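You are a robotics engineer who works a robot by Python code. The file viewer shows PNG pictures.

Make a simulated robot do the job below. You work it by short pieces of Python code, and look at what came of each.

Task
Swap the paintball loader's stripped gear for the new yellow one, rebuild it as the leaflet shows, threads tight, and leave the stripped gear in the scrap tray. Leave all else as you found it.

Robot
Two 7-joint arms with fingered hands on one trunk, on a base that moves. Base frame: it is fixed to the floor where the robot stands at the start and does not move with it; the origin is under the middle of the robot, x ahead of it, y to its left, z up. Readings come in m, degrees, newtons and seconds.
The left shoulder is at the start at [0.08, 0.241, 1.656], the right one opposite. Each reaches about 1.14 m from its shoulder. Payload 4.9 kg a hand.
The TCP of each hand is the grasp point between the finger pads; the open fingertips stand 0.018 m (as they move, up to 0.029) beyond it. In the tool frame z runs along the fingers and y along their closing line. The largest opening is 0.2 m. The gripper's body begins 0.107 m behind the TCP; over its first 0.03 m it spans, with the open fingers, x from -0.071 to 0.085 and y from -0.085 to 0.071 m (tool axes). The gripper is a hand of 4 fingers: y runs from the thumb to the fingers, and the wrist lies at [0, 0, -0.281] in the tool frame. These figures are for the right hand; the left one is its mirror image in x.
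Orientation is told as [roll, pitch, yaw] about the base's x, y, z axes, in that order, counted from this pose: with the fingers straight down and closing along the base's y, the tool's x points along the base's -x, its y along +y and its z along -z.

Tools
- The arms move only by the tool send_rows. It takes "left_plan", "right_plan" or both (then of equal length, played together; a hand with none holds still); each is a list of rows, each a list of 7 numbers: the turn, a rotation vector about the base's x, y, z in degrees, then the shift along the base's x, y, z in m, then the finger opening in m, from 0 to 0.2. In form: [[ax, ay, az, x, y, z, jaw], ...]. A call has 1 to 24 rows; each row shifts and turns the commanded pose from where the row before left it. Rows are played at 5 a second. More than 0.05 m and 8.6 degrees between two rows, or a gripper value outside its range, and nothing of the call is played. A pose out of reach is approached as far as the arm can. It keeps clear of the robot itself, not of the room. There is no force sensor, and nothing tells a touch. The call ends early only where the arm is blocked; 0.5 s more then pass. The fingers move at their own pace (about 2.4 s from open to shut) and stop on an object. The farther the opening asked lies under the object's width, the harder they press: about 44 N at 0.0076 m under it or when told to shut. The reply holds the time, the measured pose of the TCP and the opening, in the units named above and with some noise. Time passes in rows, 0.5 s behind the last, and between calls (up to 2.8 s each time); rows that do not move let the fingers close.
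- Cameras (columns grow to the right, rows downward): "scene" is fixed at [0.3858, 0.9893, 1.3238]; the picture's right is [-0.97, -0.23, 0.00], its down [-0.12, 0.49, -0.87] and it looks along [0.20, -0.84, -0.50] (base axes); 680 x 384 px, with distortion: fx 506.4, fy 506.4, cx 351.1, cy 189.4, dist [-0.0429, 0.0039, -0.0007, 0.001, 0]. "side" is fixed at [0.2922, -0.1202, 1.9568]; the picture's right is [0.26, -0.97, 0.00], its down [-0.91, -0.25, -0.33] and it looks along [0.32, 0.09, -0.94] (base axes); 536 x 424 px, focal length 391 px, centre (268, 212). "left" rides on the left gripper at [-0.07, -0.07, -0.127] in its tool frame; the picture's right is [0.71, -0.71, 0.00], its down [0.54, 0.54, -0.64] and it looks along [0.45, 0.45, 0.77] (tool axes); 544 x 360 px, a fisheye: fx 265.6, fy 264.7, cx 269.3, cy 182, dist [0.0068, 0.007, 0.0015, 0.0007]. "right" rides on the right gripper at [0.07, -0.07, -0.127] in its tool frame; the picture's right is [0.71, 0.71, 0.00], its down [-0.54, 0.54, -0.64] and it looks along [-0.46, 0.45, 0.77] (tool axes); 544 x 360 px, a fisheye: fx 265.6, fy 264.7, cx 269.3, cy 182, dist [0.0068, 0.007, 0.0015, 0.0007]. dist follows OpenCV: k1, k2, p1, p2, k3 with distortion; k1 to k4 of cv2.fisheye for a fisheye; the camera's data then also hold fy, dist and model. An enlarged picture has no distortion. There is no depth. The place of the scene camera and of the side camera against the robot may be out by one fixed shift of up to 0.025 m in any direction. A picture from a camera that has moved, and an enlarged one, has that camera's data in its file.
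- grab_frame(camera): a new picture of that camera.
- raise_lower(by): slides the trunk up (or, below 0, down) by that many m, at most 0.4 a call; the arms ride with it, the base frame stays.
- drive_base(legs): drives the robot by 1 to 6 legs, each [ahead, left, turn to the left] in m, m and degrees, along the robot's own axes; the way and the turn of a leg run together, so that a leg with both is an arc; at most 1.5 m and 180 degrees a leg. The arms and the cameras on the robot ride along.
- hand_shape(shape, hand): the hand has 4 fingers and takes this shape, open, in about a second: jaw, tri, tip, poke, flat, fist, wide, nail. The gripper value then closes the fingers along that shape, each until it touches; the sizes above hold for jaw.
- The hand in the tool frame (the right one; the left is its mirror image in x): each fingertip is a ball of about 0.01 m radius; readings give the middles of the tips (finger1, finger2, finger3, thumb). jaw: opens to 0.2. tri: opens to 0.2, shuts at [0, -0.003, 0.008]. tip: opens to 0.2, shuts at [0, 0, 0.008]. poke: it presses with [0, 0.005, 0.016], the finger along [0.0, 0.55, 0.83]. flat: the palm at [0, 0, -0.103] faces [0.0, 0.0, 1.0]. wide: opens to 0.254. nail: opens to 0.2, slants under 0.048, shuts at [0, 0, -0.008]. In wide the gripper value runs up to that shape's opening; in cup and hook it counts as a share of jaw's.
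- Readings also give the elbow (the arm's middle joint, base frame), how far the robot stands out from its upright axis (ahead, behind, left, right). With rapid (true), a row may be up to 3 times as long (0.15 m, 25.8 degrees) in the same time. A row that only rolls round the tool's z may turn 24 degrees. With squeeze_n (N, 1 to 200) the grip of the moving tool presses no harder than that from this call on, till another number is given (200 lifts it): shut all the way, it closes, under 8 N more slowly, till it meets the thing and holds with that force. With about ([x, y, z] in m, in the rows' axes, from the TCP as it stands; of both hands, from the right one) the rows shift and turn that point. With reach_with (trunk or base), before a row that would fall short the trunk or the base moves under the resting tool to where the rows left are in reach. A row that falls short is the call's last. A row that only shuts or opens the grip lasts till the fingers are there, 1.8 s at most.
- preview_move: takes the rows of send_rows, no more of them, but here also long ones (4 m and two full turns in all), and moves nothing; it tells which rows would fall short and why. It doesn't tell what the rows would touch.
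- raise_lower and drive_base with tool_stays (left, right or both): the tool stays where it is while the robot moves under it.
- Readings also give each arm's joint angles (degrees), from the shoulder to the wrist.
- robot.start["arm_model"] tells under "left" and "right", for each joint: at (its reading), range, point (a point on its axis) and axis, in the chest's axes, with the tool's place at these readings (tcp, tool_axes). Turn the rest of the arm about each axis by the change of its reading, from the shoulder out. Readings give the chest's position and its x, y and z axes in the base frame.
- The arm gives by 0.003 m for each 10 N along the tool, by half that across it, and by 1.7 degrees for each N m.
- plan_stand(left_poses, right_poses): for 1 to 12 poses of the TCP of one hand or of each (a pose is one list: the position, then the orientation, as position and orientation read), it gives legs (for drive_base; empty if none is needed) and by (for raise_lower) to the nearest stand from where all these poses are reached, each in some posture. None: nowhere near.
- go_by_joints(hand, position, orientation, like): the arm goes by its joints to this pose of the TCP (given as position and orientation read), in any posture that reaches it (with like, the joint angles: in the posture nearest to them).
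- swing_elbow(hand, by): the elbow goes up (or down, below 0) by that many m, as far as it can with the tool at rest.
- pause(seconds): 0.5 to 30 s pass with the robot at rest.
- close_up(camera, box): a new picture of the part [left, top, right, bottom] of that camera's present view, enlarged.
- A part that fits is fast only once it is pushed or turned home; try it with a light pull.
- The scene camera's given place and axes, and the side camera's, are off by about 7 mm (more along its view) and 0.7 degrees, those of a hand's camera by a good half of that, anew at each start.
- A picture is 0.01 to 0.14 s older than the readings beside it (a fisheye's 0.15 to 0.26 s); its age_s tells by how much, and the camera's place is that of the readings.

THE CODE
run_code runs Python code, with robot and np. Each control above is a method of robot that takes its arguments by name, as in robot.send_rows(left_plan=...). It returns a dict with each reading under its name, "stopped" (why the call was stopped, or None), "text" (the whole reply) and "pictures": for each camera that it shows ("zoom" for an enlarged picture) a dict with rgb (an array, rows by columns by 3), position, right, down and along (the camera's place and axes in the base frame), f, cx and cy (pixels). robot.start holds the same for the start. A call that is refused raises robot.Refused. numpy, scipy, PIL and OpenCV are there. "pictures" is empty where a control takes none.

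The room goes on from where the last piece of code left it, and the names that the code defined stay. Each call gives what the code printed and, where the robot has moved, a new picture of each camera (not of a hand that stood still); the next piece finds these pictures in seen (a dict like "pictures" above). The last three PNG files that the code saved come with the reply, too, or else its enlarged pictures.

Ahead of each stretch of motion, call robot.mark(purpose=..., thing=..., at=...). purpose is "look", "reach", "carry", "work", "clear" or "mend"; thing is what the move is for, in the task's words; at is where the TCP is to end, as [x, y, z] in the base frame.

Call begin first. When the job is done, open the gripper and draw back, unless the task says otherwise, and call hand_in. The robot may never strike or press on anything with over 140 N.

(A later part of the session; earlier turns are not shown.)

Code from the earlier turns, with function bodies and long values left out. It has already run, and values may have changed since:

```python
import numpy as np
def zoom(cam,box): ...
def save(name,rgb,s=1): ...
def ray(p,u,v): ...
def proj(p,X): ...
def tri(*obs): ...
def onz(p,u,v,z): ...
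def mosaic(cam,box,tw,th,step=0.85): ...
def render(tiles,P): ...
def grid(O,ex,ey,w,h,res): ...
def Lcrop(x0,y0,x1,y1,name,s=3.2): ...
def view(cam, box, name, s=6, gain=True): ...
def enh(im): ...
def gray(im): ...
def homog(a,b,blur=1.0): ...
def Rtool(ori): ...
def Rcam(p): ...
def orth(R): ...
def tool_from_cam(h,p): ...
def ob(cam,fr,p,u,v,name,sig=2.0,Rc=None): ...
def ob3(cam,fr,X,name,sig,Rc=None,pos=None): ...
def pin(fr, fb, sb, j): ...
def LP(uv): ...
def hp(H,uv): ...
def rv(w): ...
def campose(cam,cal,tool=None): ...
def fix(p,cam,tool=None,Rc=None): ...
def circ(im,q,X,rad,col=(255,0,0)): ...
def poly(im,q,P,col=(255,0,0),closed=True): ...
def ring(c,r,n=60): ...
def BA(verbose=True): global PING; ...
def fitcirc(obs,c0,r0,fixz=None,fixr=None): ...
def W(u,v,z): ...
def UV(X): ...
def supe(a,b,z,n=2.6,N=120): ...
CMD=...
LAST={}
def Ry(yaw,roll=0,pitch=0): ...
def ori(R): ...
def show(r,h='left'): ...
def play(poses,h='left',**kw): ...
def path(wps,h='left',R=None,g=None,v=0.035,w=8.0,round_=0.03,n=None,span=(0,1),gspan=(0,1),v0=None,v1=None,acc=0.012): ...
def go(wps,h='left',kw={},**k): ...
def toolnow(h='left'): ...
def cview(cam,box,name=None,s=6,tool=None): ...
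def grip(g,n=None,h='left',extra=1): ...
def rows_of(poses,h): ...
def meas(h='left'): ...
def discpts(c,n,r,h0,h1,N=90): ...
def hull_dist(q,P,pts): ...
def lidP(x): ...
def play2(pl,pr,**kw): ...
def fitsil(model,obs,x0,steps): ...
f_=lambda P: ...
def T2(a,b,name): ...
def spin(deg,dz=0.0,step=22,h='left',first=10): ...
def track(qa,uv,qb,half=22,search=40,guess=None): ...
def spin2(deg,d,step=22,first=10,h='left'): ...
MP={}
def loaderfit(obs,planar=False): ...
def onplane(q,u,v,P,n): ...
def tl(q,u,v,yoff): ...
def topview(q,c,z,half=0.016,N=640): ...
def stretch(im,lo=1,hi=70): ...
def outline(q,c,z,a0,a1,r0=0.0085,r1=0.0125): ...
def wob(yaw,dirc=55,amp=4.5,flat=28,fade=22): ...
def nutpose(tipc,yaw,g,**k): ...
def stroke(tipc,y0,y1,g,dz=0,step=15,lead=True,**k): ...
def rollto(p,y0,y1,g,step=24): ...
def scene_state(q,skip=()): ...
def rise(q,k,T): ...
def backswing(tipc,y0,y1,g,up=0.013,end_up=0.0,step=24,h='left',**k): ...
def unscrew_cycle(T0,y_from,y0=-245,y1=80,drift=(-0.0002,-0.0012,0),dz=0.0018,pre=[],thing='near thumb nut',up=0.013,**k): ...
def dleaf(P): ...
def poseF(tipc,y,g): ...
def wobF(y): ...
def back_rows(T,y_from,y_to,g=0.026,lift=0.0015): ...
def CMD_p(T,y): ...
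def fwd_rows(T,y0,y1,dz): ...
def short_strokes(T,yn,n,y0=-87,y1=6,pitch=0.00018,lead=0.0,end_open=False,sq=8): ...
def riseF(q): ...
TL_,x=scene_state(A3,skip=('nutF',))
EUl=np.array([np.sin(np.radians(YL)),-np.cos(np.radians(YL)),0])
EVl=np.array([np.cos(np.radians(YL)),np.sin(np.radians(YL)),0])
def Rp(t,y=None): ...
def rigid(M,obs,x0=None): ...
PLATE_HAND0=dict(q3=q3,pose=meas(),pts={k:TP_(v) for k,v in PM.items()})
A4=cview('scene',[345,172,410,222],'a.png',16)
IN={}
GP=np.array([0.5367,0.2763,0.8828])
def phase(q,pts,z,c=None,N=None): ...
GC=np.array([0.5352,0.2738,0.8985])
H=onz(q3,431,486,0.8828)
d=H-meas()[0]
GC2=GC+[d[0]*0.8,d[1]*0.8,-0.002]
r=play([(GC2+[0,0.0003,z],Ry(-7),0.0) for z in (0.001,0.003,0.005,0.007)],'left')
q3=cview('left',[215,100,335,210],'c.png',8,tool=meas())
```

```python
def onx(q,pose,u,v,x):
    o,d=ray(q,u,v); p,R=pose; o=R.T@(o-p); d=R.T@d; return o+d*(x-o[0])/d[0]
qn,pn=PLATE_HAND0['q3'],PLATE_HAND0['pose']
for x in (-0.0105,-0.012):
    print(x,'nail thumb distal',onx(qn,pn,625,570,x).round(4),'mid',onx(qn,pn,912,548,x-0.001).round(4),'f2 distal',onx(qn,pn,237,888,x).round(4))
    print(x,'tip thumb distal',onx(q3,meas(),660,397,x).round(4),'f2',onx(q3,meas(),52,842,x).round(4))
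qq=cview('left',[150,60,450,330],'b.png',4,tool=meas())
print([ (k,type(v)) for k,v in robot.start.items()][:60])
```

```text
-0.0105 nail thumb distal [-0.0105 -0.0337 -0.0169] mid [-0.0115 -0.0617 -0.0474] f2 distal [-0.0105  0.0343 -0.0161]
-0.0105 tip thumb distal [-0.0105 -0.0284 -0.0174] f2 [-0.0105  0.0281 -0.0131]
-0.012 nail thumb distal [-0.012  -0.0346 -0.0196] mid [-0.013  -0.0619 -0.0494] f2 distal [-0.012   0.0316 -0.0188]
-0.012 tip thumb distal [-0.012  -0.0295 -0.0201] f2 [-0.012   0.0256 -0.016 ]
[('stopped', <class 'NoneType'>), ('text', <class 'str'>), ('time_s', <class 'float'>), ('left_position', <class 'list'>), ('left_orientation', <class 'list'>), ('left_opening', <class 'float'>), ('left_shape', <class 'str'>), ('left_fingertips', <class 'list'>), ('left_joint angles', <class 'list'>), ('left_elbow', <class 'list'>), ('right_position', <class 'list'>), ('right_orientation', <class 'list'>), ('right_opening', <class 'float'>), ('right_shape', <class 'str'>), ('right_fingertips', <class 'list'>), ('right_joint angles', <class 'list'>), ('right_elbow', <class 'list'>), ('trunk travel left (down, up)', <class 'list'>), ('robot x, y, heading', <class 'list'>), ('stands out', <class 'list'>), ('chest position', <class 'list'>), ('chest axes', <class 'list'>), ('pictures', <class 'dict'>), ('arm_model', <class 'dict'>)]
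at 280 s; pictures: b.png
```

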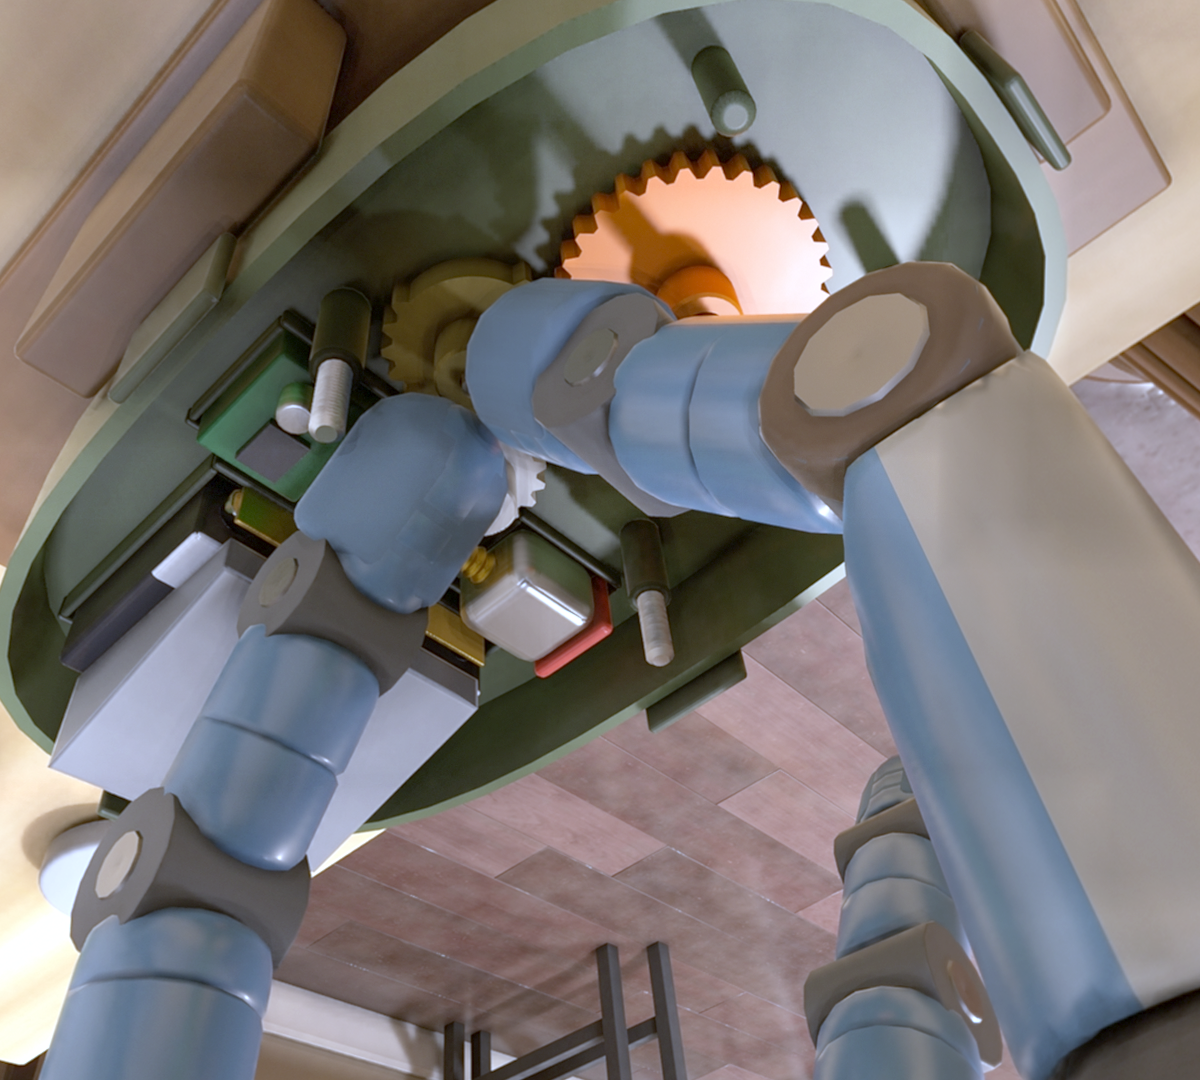

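```python
def cyl(c,r,z0,z1,n=24):
    a=np.linspace(0,2*np.pi,n,endpoint=False); out=[]
    for z in np.arange(z1,z0,-0.001): out.append(np.c_[c[0]+r*np.cos(a),c[1]+r*np.sin(a),np.full(n,z)])
    for rr in np.arange(0,r,0.001): out.append(np.c_[c[0]+rr*np.cos(a),c[1]+rr*np.sin(a),np.full(n,z1)])
    return np.vstack(out)
rC=TL_(MP['rampC']); rB=TL_(MP['rampB']); rA=TL_(MP['rampA'])
ramp=np.array([rC+(rB-rC)*s+(rA-rB)*t for s in np.linspace(0,1,50) for t in np.linspace(0,1,56)]+[rC+(rA-rB)*t-[0,0,d] for t in np.linspace(0,1,56) for d in np.linspace(0,0.008,8)])
bd=np.array([IN['boardFN']+EVl*a-EUl*b for a in np.linspace(0,0.02,21) for b in np.linspace(0,0.02,21)])
OBS=dict(ramp=ramp,board=bd,cap=cyl(IN['cap'],0.003,0.877,0.8833),stud=np.vstack([cyl(IN['studF'],0.0023,0.887,0.9015),cyl(IN['studF'],0.0037,0.87,0.887)]),
  whub=np.vstack([cyl(IN['hubW'],0.0064,0.874,0.883),cyl(IN['hubW'],0.002,0.882,0.8845)]),shaft=cyl(IN['shaft'],0.003,0.883,0.9155),ohub=cyl(IN['shaft'],0.0066,0.875,0.883),
  odisc=cyl(IN['shaft'],0.022,0.873,0.8745,64),post=cyl(IN['post1'],0.003,0.87,0.887),ydisc=cyl(GP,0.015,0.873,0.8745,48))
def segd(P,a,b):
    t=np.clip((P-a)@(b-a)/((b-a)@(b-a)),0,1); return np.linalg.norm(P-(a+t[:,None]*(b-a)),axis=1)
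def nailclear(p,R,yt):
    out={}
    for k,P in OBS.items():
        L=(P-p)@R; m=1
        for s in (1,-1):
            tip=np.array([0,s*yt,-0.0083]); j=np.array([0,s*(yt+0.0253),-0.016]); mid=np.array([0,s*(yt+0.052),-0.047])
            dk=np.hypot(np.maximum(np.hypot(L[:,1]-j[1],L[:,2]-j[2])-0.0092,0),np.maximum(abs(L[:,0])-0.011,0))
            m=min(m,(segd(L,tip,tip+(j-tip)*0.6)-0.0105).min(),dk.min(),(segd(L,j,mid)-0.0092).min())
        out[k]=round(m*1000,1)
    return out
def Rg(yaw,al): return Ry(yaw)@rv(np.array([np.radians(al),0,0]))
for yaw in (-7,-4):
  for al in (0,-6,-9):
    R=Rg(yaw,al)
    for zc in (0.8865,0.888):
        p=np.array([GP[0],GP[1],zc])-R@[0,0,-0.0083]
        print(yaw,al,zc,'Az',round((p+R@[0,0.014,-0.0083])[2],4),'open',nailclear(p,R,0.017),'shut',{k:v for k,v in nailclear(p,R,0.0137).items() if v<1.5})
```

```text
-7 0 0.8865 Az 0.8865 open {'ramp': np.float64(-3.8), 'board': np.float64(-0.0), 'cap': np.float64(2.6), 'stud': np.float64(4.0), 'whub': np.float64(2.1), 'shaft': np.float64(2.9), 'ohub': np.float64(2.1), 'odisc': np.float64(1.5), 'post': np.float64(2.5), 'ydisc': np.float64(1.7)} shut {'ramp': np.float64(-1.3), 'board': np.float64(0.8)}
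-7 0 0.888 Az 0.888 open {'ramp': np.float64(-2.8), 'board': np.float64(1.4), 'cap': np.float64(3.2), 'stud': np.float64(4.1), 'whub': np.float64(2.6), 'shaft': np.float64(2.9), 'ohub': np.float64(3.0), 'odisc': np.float64(3.0), 'post': np.float64(3.4), 'ydisc': np.float64(3.1)} shut {'ramp': np.float64(-0.3)}
-7 -6 0.8865 Az 0.888 open {'ramp': np.float64(-0.1), 'board': np.float64(1.7), 'cap': np.float64(3.6), 'stud': np.float64(4.1), 'whub': np.float64(2.7), 'shaft': np.float64(3.1), 'ohub': np.float64(0.6), 'odisc': np.float64(-0.3), 'post': np.float64(0.0), 'ydisc': np.float64(-0.1)} shut {'ohub': np.float64(0.0), 'odisc': np.float64(0.4), 'ydisc': np.float64(0.1)}
-7 -6 0.888 Az 0.8895 open {'ramp': np.float64(0.8), 'board': np.float64(3.2), 'cap': np.float64(4.4), 'stud': np.float64(4.3), 'whub': np.float64(3.3), 'shaft': np.float64(3.1), 'ohub': np.float64(1.2), 'odisc': np.float64(1.2), 'post': np.float64(0.4), 'ydisc': np.float64(1.4)} shut {'ohub': np.float64(0.6)}
-7 -9 0.8865 Az 0.8887 open {'ramp': np.float64(1.7), 'board': np.float64(2.6), 'cap': np.float64(4.2), 'stud': np.float64(4.1), 'whub': np.float64(3.0), 'shaft': np.float64(3.1), 'ohub': np.float64(0.1), 'odisc': np.float64(-1.1), 'post': np.float64(-0.4), 'ydisc': np.float64(-1.0)} shut {'ohub': np.float64(0.0), 'odisc': np.float64(-0.3), 'ydisc': np.float64(-0.6)}
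-7 -9 0.888 Az 0.8902 open {'ramp': np.float64(2.9), 'board': np.float64(4.0), 'cap': np.float64(5.0), 'stud': np.float64(4.4), 'whub': np.float64(3.8), 'shaft': np.float64(3.1), 'ohub': np.float64(0.6), 'odisc': np.float64(0.4), 'post': np.float64(0.0), 'ydisc': np.float64(0.5)} shut {'ohub': np.float64(0.0), 'odisc': np.float64(1.2), 'ydisc': np.float64(0.9)}
-4 0 0.8865 Az 0.8865 open {'ramp': np.float64(-3.8), 'board': np.float64(0.3), 'cap': np.float64(3.7), 'stud': np.float64(4.9), 'whub': np.float64(1.2), 'shaft': np.float64(4.8), 'ohub': np.float64(3.3), 'odisc': np.float64(1.5), 'post': np.float64(2.7), 'ydisc': np.float64(1.7)} shut {'ramp': np.float64(-1.3), 'board': np.float64(1.1)}
-4 0 0.888 Az 0.888 open {'ramp': np.float64(-2.8), 'board': np.float64(1.7), 'cap': np.float64(4.3), 'stud': np.float64(4.9), 'whub': np.float64(1.7), 'shaft': np.float64(4.8), 'ohub': np.float64(4.1), 'odisc': np.float64(3.0), 'post': np.float64(3.7), 'ydisc': np.float64(3.2)} shut {'ramp': np.float64(-0.3)}
-4 -6 0.8865 Az 0.888 open {'ramp': np.float64(-0.1), 'board': np.float64(1.9), 'cap': np.float64(4.6), 'stud': np.float64(4.9), 'whub': np.float64(1.9), 'shaft': np.float64(4.9), 'ohub': np.float64(2.0), 'odisc': np.float64(-0.2), 'post': np.float64(0.0), 'ydisc': np.float64(-0.1)} shut {'odisc': np.float64(0.5), 'ydisc': np.float64(0.1)}
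-4 -6 0.888 Az 0.8895 open {'ramp': np.float64(0.9), 'board': np.float64(3.4), 'cap': np.float64(5.3), 'stud': np.float64(5.1), 'whub': np.float64(2.6), 'shaft': np.float64(4.9), 'ohub': np.float64(2.6), 'odisc': np.float64(1.3), 'post': np.float64(0.7), 'ydisc': np.float64(1.4)} shut {}
-4 -9 0.8865 Az 0.8887 open {'ramp': np.float64(1.8), 'board': np.float64(2.8), 'cap': np.float64(5.1), 'stud': np.float64(5.0), 'whub': np.float64(2.3), 'shaft': np.float64(4.9), 'ohub': np.float64(1.6), 'odisc': np.float64(-1.1), 'post': np.float64(-1.8), 'ydisc': np.float64(-0.9)} shut {'ohub': np.float64(0.9), 'odisc': np.float64(-0.2), 'post': np.float64(0.4), 'ydisc': np.float64(-0.6)}
-4 -9 0.888 Az 0.8902 open {'ramp': np.float64(3.0), 'board': np.float64(4.2), 'cap': np.float64(5.8), 'stud': np.float64(5.3), 'whub': np.float64(3.1), 'shaft': np.float64(4.9), 'ohub': np.float64(2.0), 'odisc': np.float64(0.4), 'post': np.float64(-0.8), 'ydisc': np.float64(0.5)} shut {'ohub': np.float64(1.3), 'odisc': np.float64(1.3), 'ydisc': np.float64(0.9)}
at 280 s; pictures: none, as the robot has not moved
```

```python
robot.mark(purpose='mend',thing='stripped gear',at=[0.5365,0.2765,0.896])
r=go([[0.5352,0.2744,0.955]],v=0.025,v0=0.008,v1=0.008)
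r=robot.hand_shape(shape='nail',hand='left'); LAST.update(r); CMD['left']['g']=0.2
RG=Rg(-5.5,-6)
GN=np.array([0.5364,0.2768,0.8875])-RG@[0,0,-0.0083]; print(GN)
r=play([(CMD['left']['p'],CMD['left']['R'],0.014)],'left')
r=go([GN+[-0.0008,-0.003,0.0038+0.014]],R=RG,v=0.008,v1=0.003,acc=0.004,span=(0,0.6)); print(r['left_fingertips'])
q3=cview('left',[215,100,335,220],'c.png',8,tool=meas())
q1=cview('scene',[340,160,410,222],'a.png',14)
```

```text
t 280.9 stop None pos [0.535, 0.2763, 0.951] ori [-0.4, 0.3, -6.8] open 0.0 | cmd [0.5352 0.2744 0.955 ] [ 0.  0. -7.] d(mm) [-0.2  1.9 -4. ]
[0.5365 0.2777 0.8792]
t 285.9 stop None pos [0.5351, 0.2763, 0.9509] ori [-0.4, 0.3, -6.8] open 0.0153 | cmd [0.5352 0.2744 0.955 ] [ 0.  0. -7.] d(mm) [-0.1  1.9 -4.1]
t 287.9 stop None pos [0.536, 0.2766, 0.8941] ori [5.9, 0.1, -5.2] open 0.0141 | cmd [0.5357 0.2747 0.897 ] [ 6.   0.  -5.5] d(mm) [ 0.3  1.9 -2.9]
[[-0.146, -0.0002, -0.0126], [-0.0001, 0.0164, -0.0086], [0.1466, 0.0, -0.0128], [0.0005, -0.018, -0.0088]]
at 288 s; pictures: scene, left, side, c.png, a.png
```

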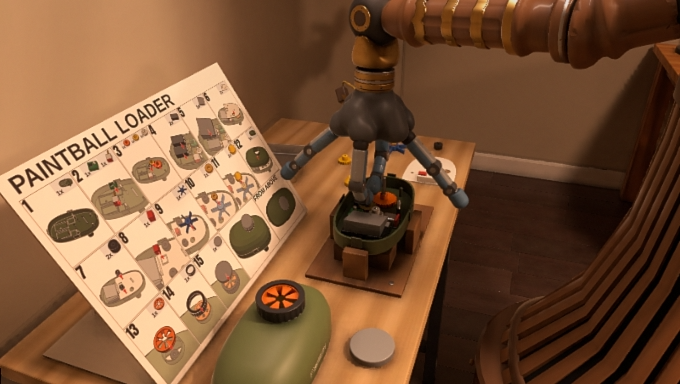

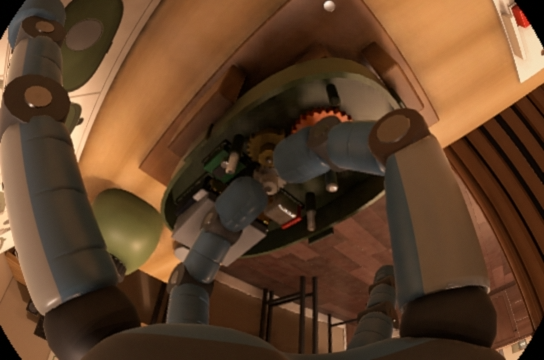

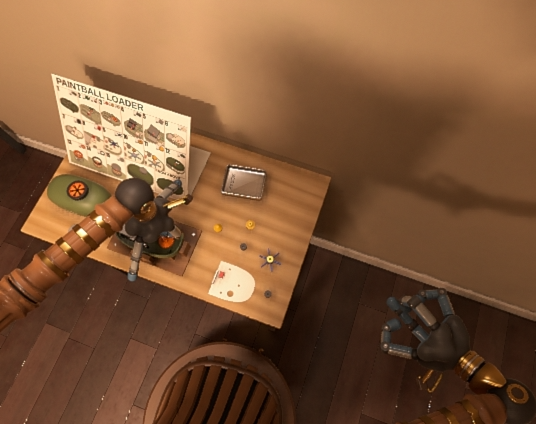

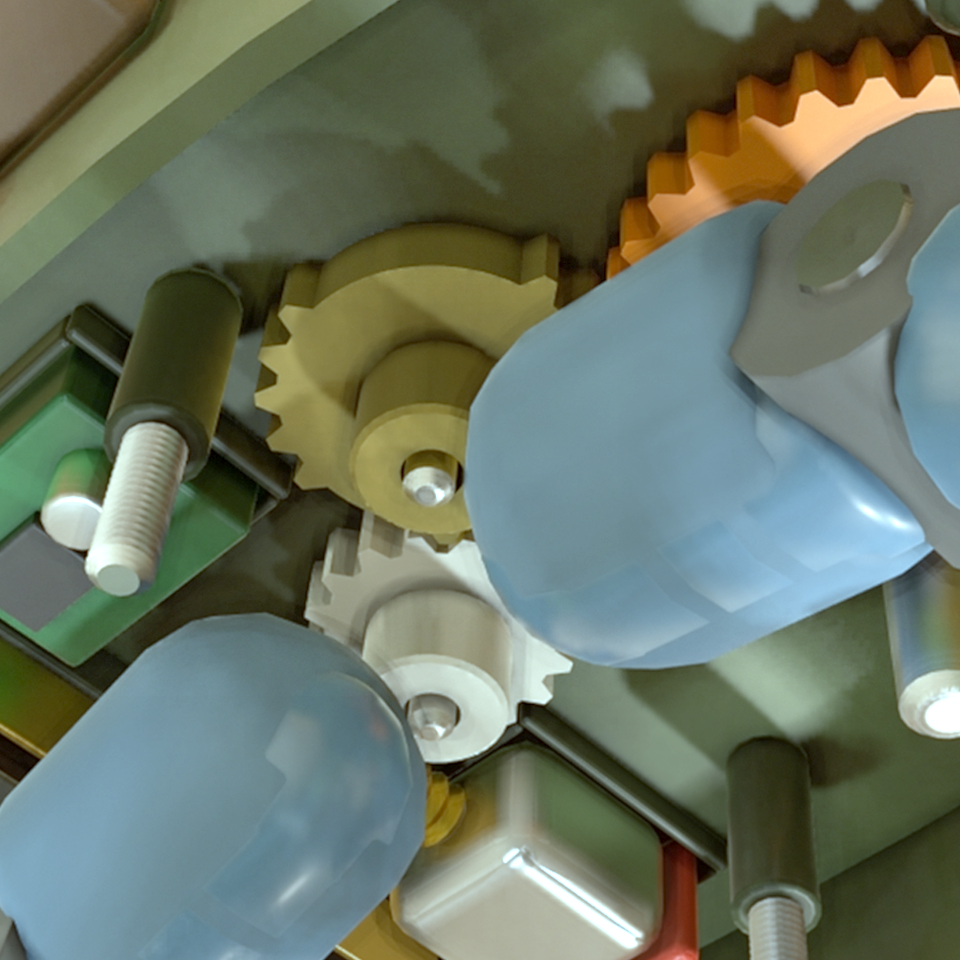

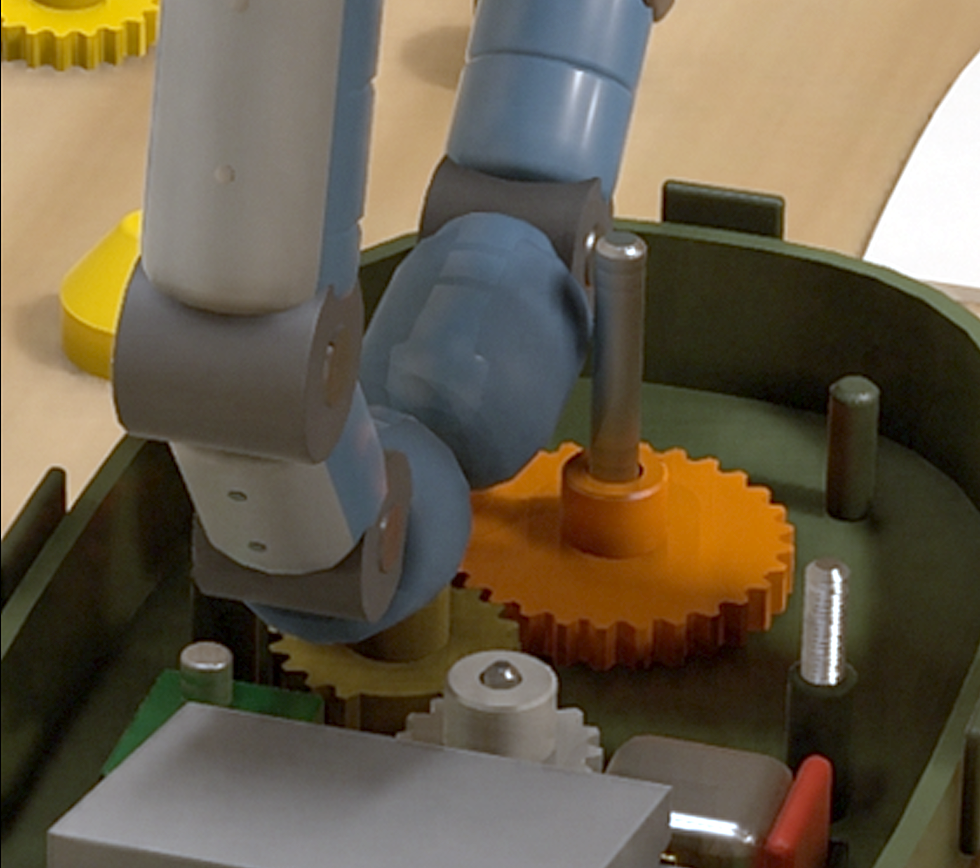

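```python
H=onz(q3,432,470,0.8828); p,R=meas(); mid=p+R@[0,0,-0.0083]
print('hub',H,'mid',mid)
d=H-mid; d[2]=0.8872-mid[2]
# the nails act about 8 mm under the tip middles
d[:2]-=(R@[0,0,0.006])[:2]
print(d*1000)
GC3=CMD['left']['p']+d
r=go([GC3],v=0.006,v0=0.004,v1=0.0015,acc=0.003); print(r['left_fingertips'])
p,R=meas(); print('mid',p+R@[0,0,-0.0083])
q3=cview('left',[215,100,335,220],'c.png',8,tool=meas())
q1=cview('scene',[340,160,410,222],'a.png',14)
```

```text
hub [0.538  0.2764 0.8828] mid [0.5359 0.2757 0.9024]
[  2.0546   0.0831 -15.156 ]
t 289.2 stop None pos [0.5385, 0.2765, 0.8783] ori [5.7, -0.1, -5.2] open 0.014 | cmd [0.5377 0.2747 0.8819] [ 6.   0.  -5.5] d(mm) [ 0.8  1.8 -3.6]
[[-0.146, -0.0002, -0.0126], [-0.0001, 0.0164, -0.0086], [0.1466, 0.0, -0.0128], [-0.0004, -0.0158, -0.0095]]
mid [0.5384 0.2757 0.8866]
at 289 s; pictures: scene, left, side, c.png, a.png
```

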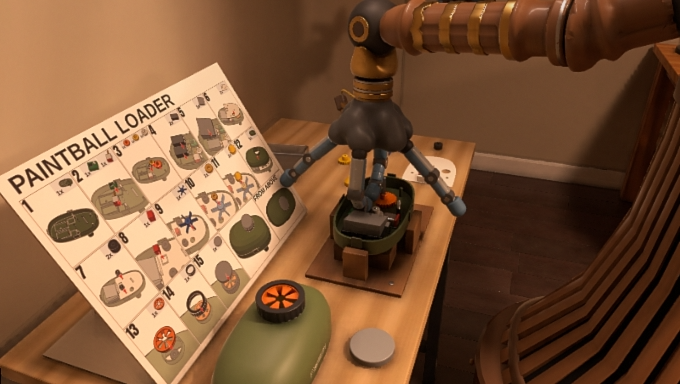

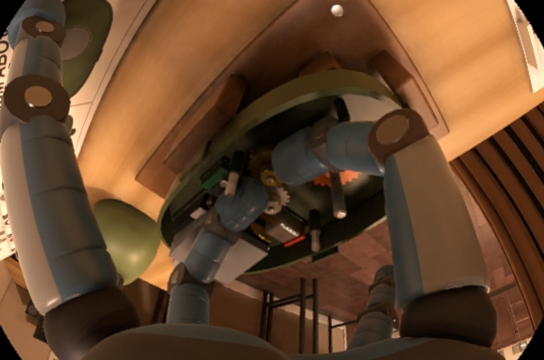

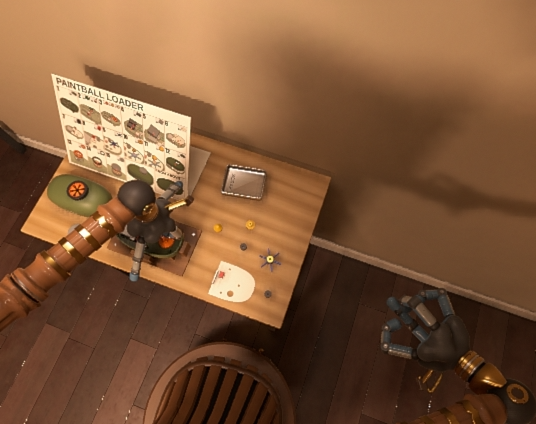

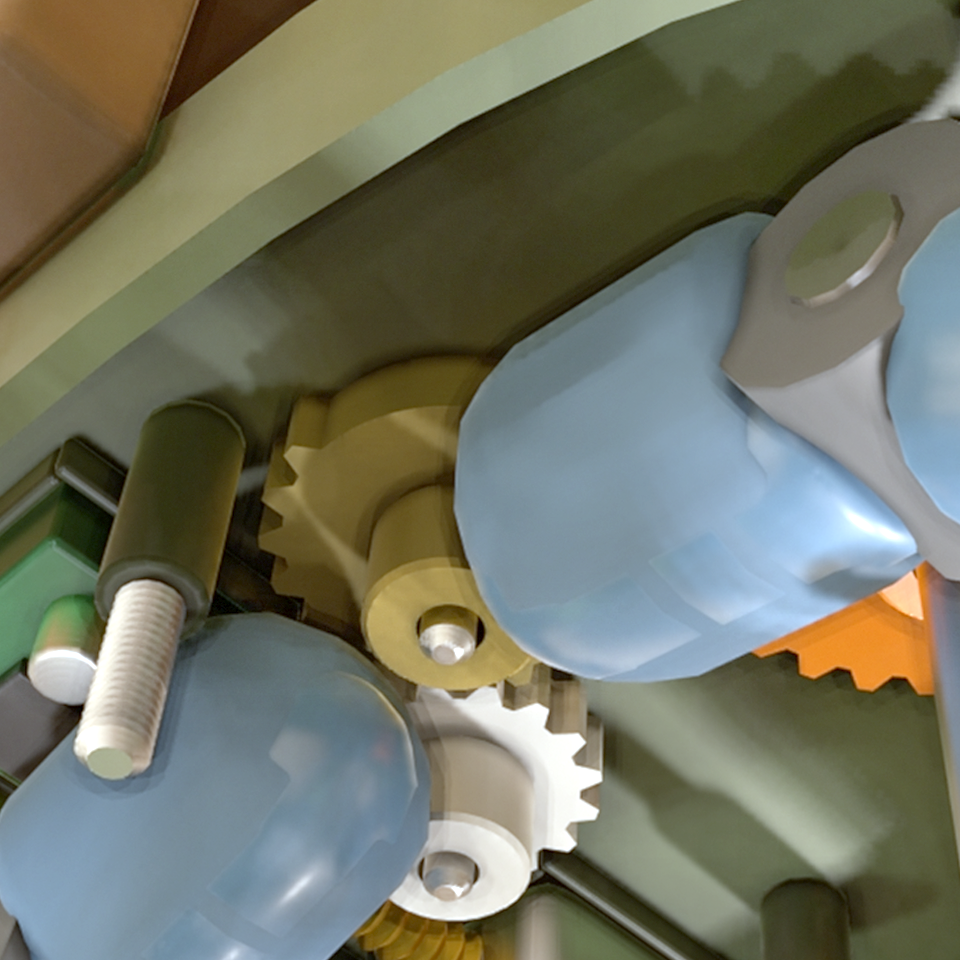

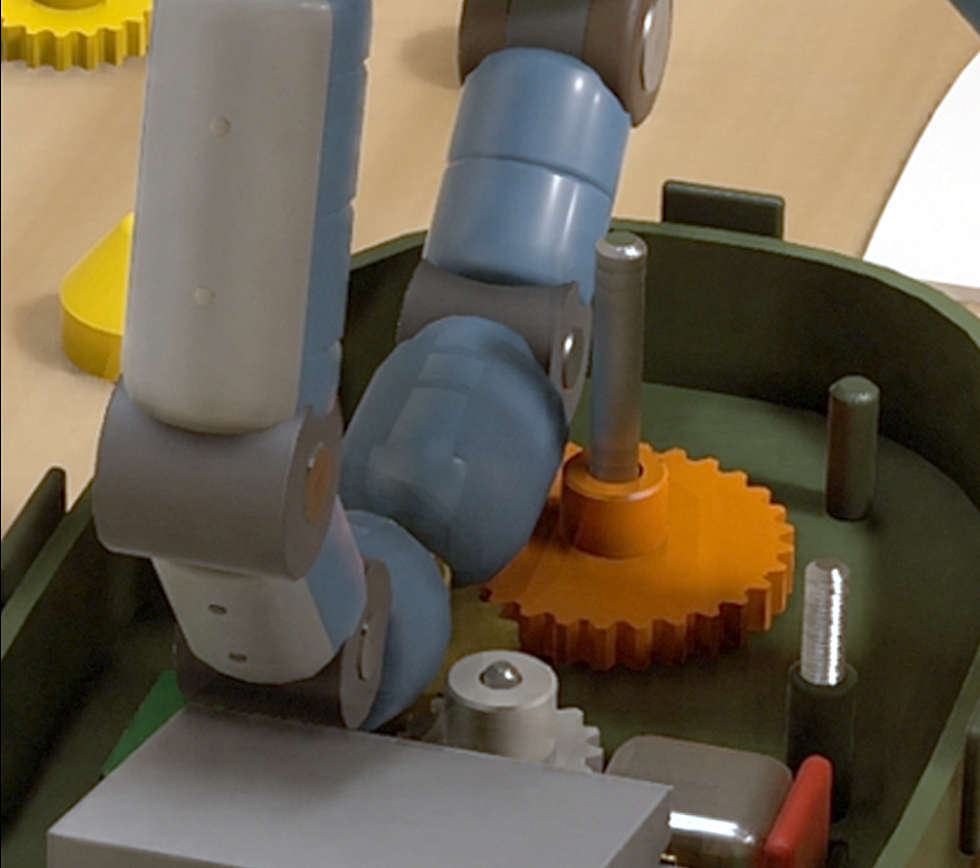

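```python
H=onz(q3,449,624,0.8825); p,R=meas(); L=R.T@(H-p); print('hub in tool mm',(L*1000).round(1))
GC4=GC3+R@[L[0],0,0]*0.9
r=play([(GC4,RG,0.014),(GC4,RG,0.0),(GC4,RG,0.0),(GC4,RG,0.0)],'left',squeeze_n=10); print(r['left_fingertips'])
q3=cview('left',[215,100,335,220],'c.png',8,tool=meas())
```

```text
hub in tool mm [ 0.5 -0.3 -4.2]
t 290.9 stop None pos [0.538, 0.2761, 0.8783] ori [5.8, 0.0, -5.3] open 0.008 | cmd [0.5373 0.2748 0.8819] [ 6.   0.  -5.5] d(mm) [ 0.7  1.3 -3.6]
[[-0.1268, 0.0001, 0.0002], [0.0003, 0.0123, -0.0091], [0.1285, 0.0, -0.0002], [0.0002, -0.0125, -0.0082]]
at 291 s; pictures: scene, left, side, c.png
```

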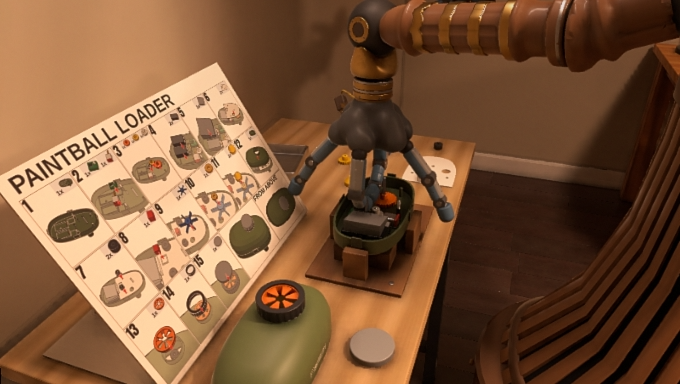

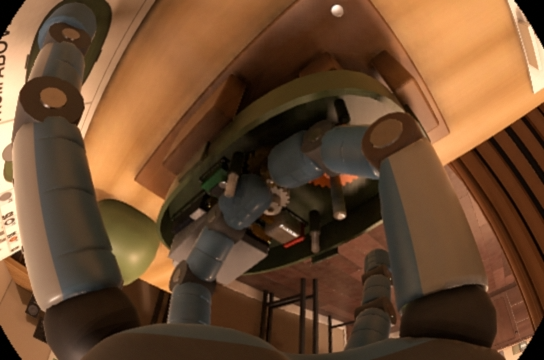

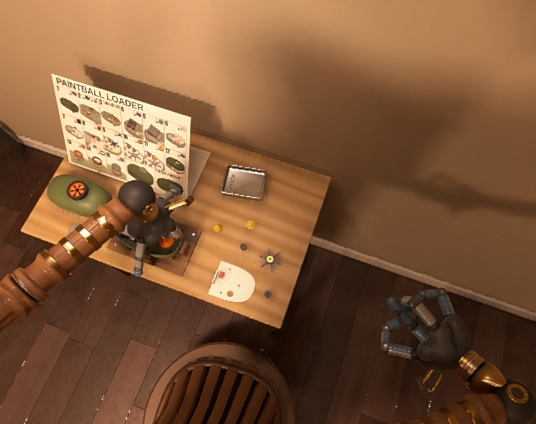

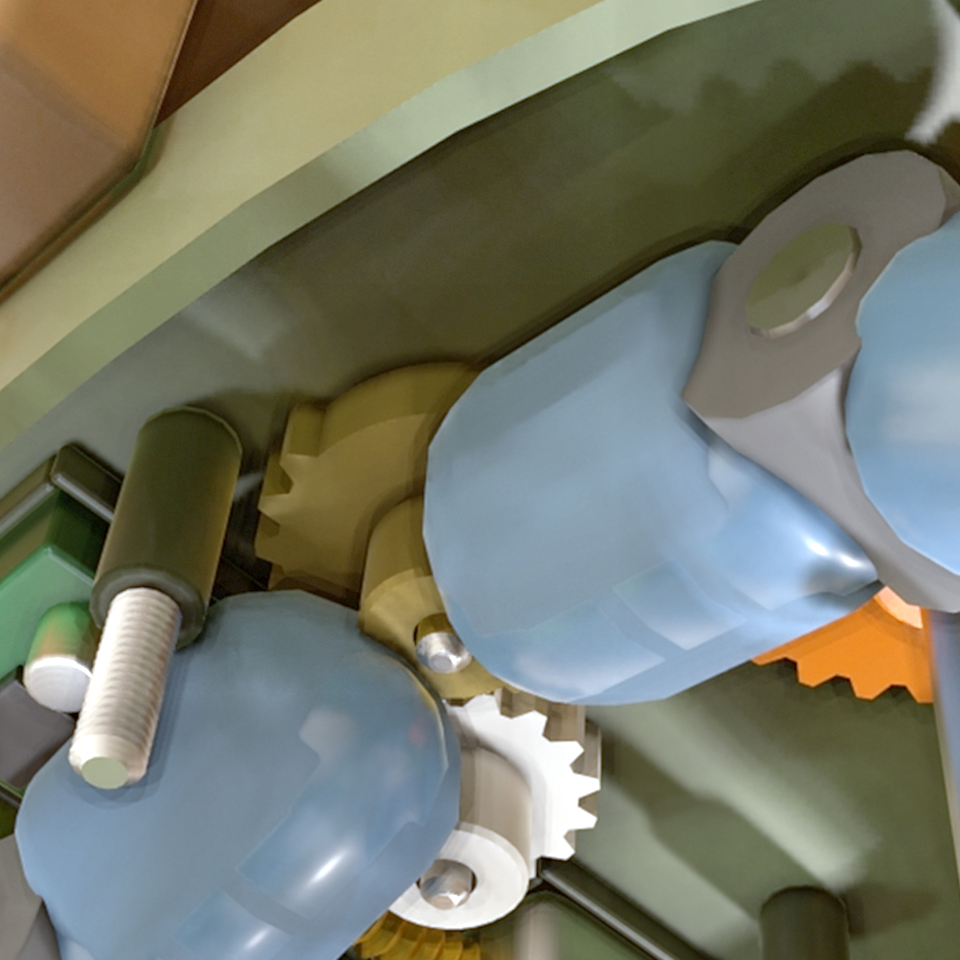

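```python
robot.mark(purpose='carry',thing='stripped gear',at=[0.755,0.085,0.84])
r=play([(GC4+[x,0.0002,z],RG,0.0) for x,z in ((-0.0003,0.001),(-0.0006,0.0028),(-0.0008,0.005),(-0.0008,0.007))],'left'); print(r['left_fingertips'])
q3=cview('left',[215,100,335,220],'c.png',8,tool=meas())
q1=cview('scene',[340,160,410,222],'a.png',14)
```

```text
t 292.0 stop None pos [0.5373, 0.278, 0.8857] ori [5.8, 0.0, -5.2] open 0.0081 | cmd [0.5365 0.275  0.8889] [ 6.   0.  -5.5] d(mm) [ 0.8  3.  -3.2]
[[-0.1238, 0.0001, 0.0016], [0.0003, 0.0123, -0.0091], [0.1245, 0.0005, 0.0015], [0.0001, -0.0124, -0.009]]
at 292 s; pictures: scene, left, side, c.png, a.png
```

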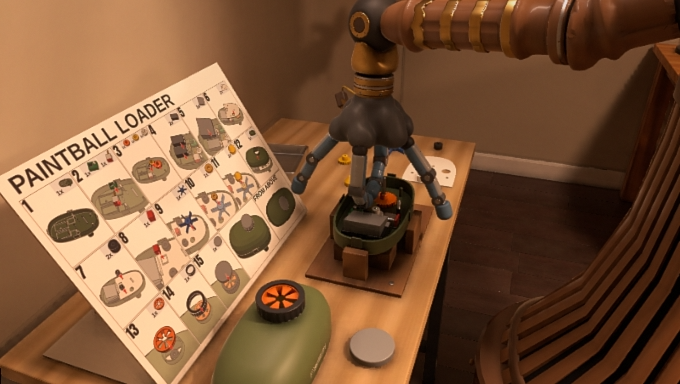

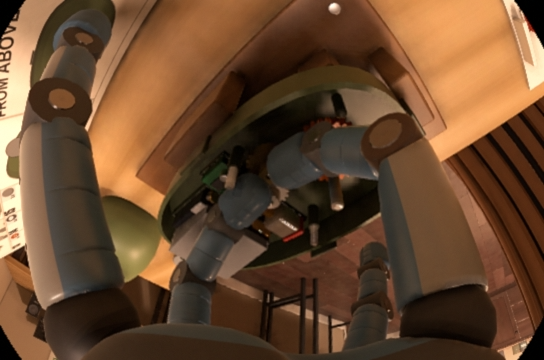

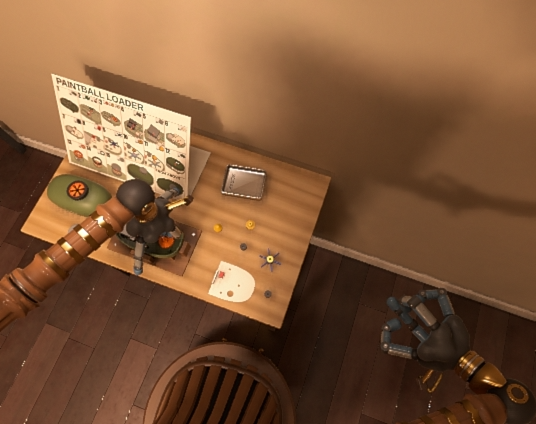

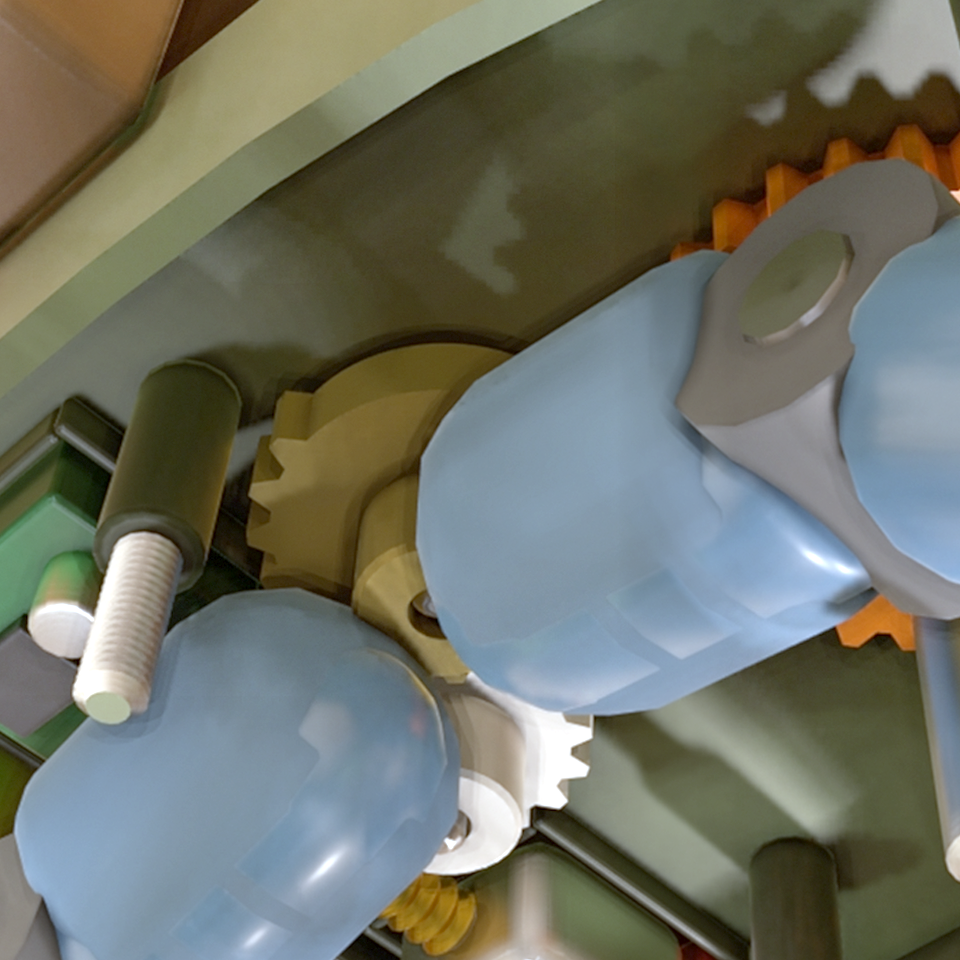

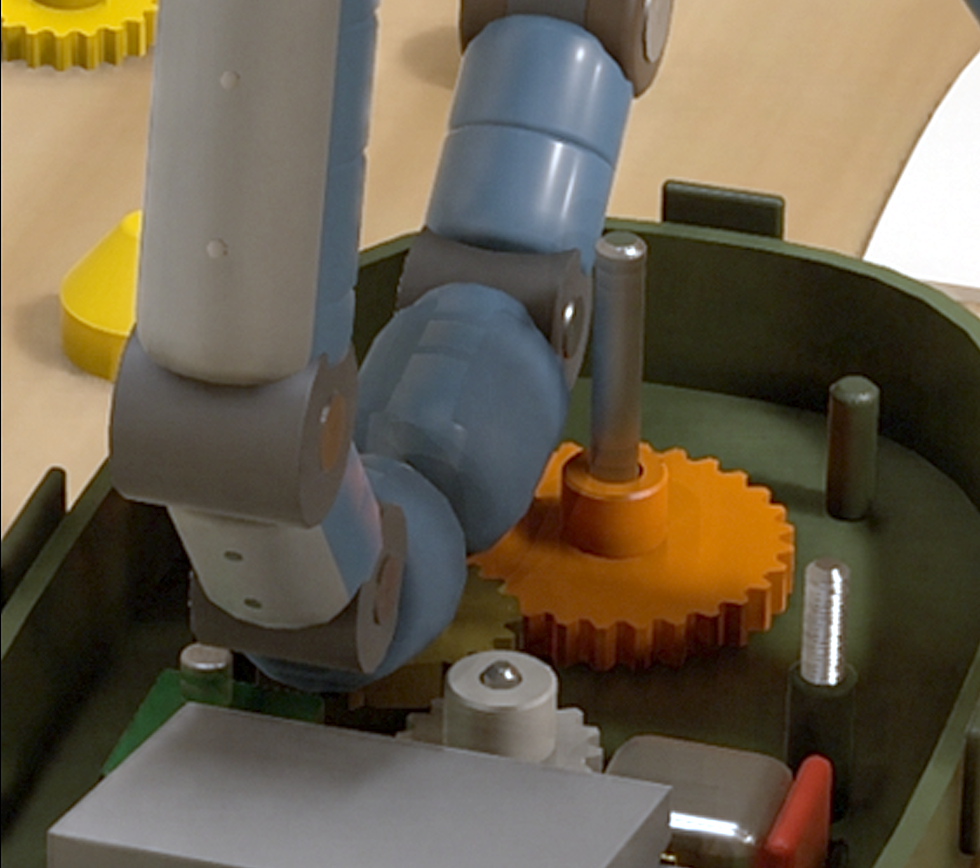

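```python
q3p=q3
q3=cview('left',[215,100,335,220],'c.png',8,tool=meas())
print(track(q3p,(290,440),q3,half=25,search=40))
qz=cview('scene',[355,195,390,220],'a.png',28)
p,R=meas(); print(p+R@[0,0,-0.009])
for z in (0.885,0.886,0.887,0.888,0.889,0.89): print(z,proj(q3,np.array([0.5378,0.2768,z])).round(0))
q2=cview('side',[125,205,190,260],'b.png',16)
```

```text
(array([290.069 , 439.9828]), array([ 0.069 , -0.0172], dtype=float32), 0.98)
[0.5372 0.2771 0.8947]
0.885 [447. 566.]
0.886 [446. 575.]
0.887 [445. 584.]
0.888 [444. 594.]
0.889 [443. 603.]
0.89 [442. 613.]
at 292 s; pictures: c.png, a.png, b.png
```

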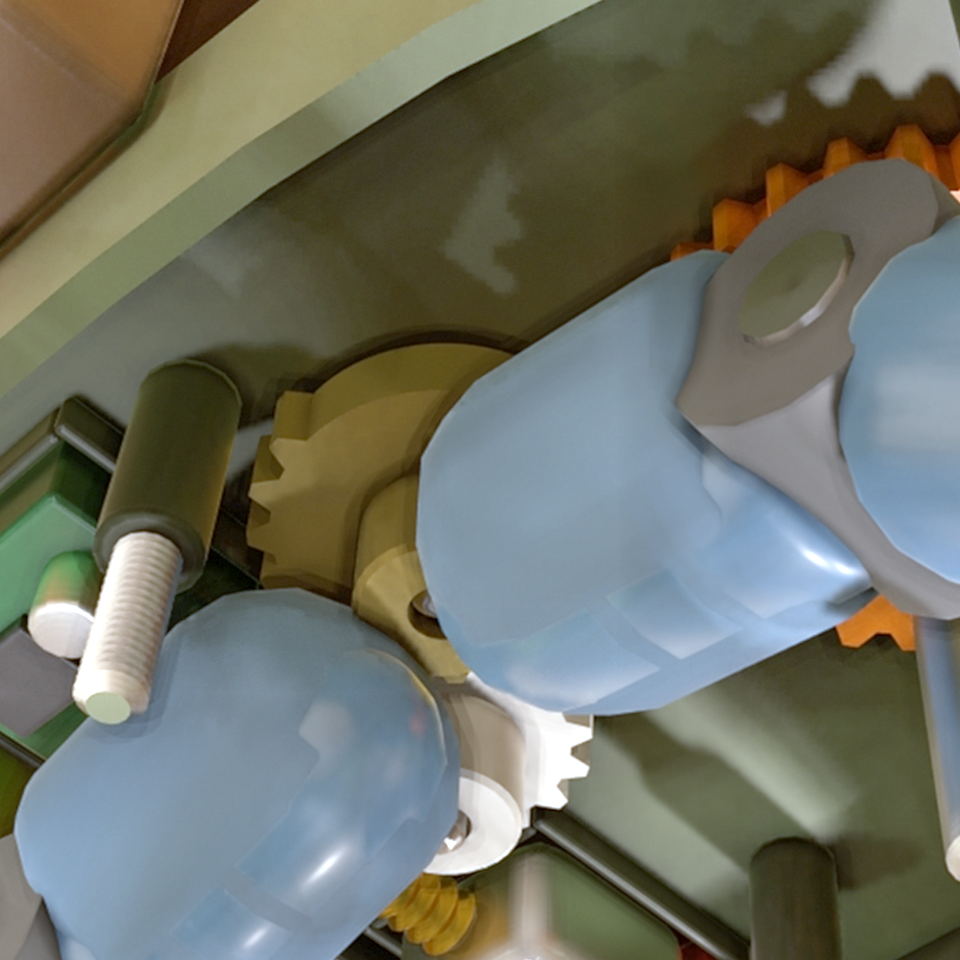

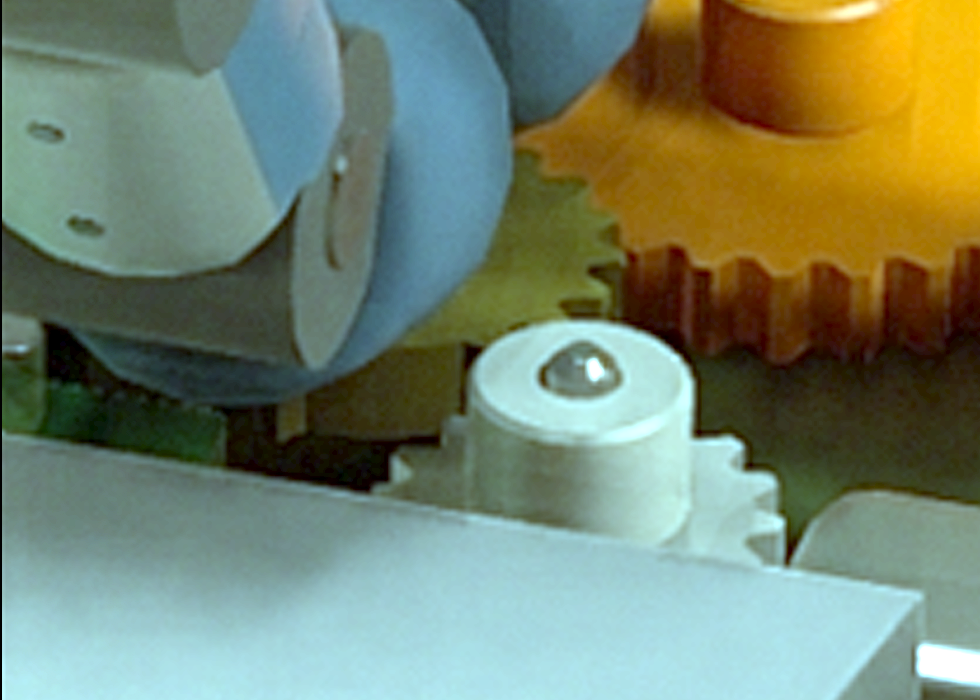

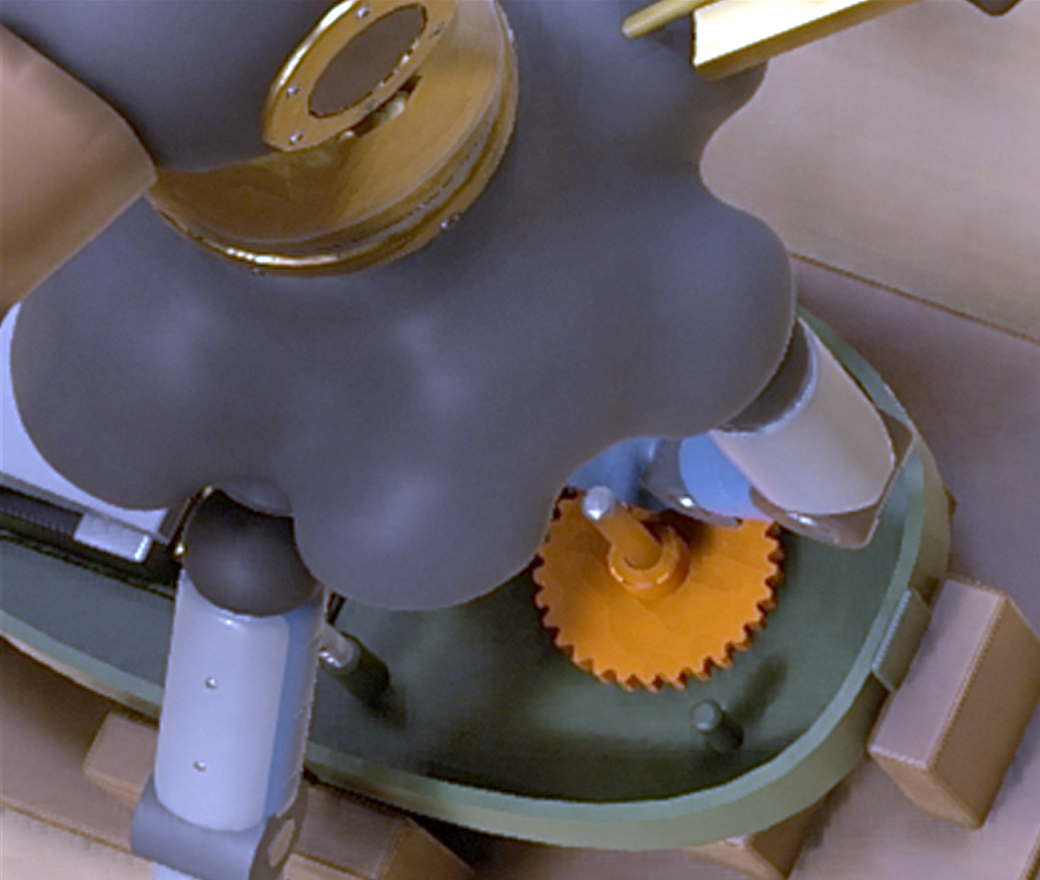

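```python
q3p=q3
r=play([(GC4+[-0.0008,-0.0002,z],RG,0.0) for z in (0.008,0.010,0.012)],'left'); print(r['left_fingertips'])
q3=cview('left',[215,100,335,220],'c.png',8,tool=meas())
print(track(q3p,(290,440),q3,half=25,search=60),track(q3p,(385,590),q3,half=25,search=60))
q1=cview('scene',[340,160,410,222],'a.png',14)
```

```text
t 292.9 stop None pos [0.5373, 0.2764, 0.8902] ori [5.8, 0.0, -5.2] open 0.0081 | cmd [0.5365 0.2746 0.8939] [ 6.   0.  -5.5] d(mm) [ 0.8  1.8 -3.7]
[[-0.1238, 0.0001, 0.0016], [0.0003, 0.0123, -0.0091], [0.1245, 0.0005, 0.0015], [0.0001, -0.0124, -0.009]]
(array([289.7445, 440.0519]), array([-0.2804,  0.1261], dtype=float32), 0.65) (array([385.2029, 589.5142]), array([ 0.1847, -0.4157], dtype=float32), 0.87)
at 293 s; pictures: scene, left, side, c.png, a.png
```

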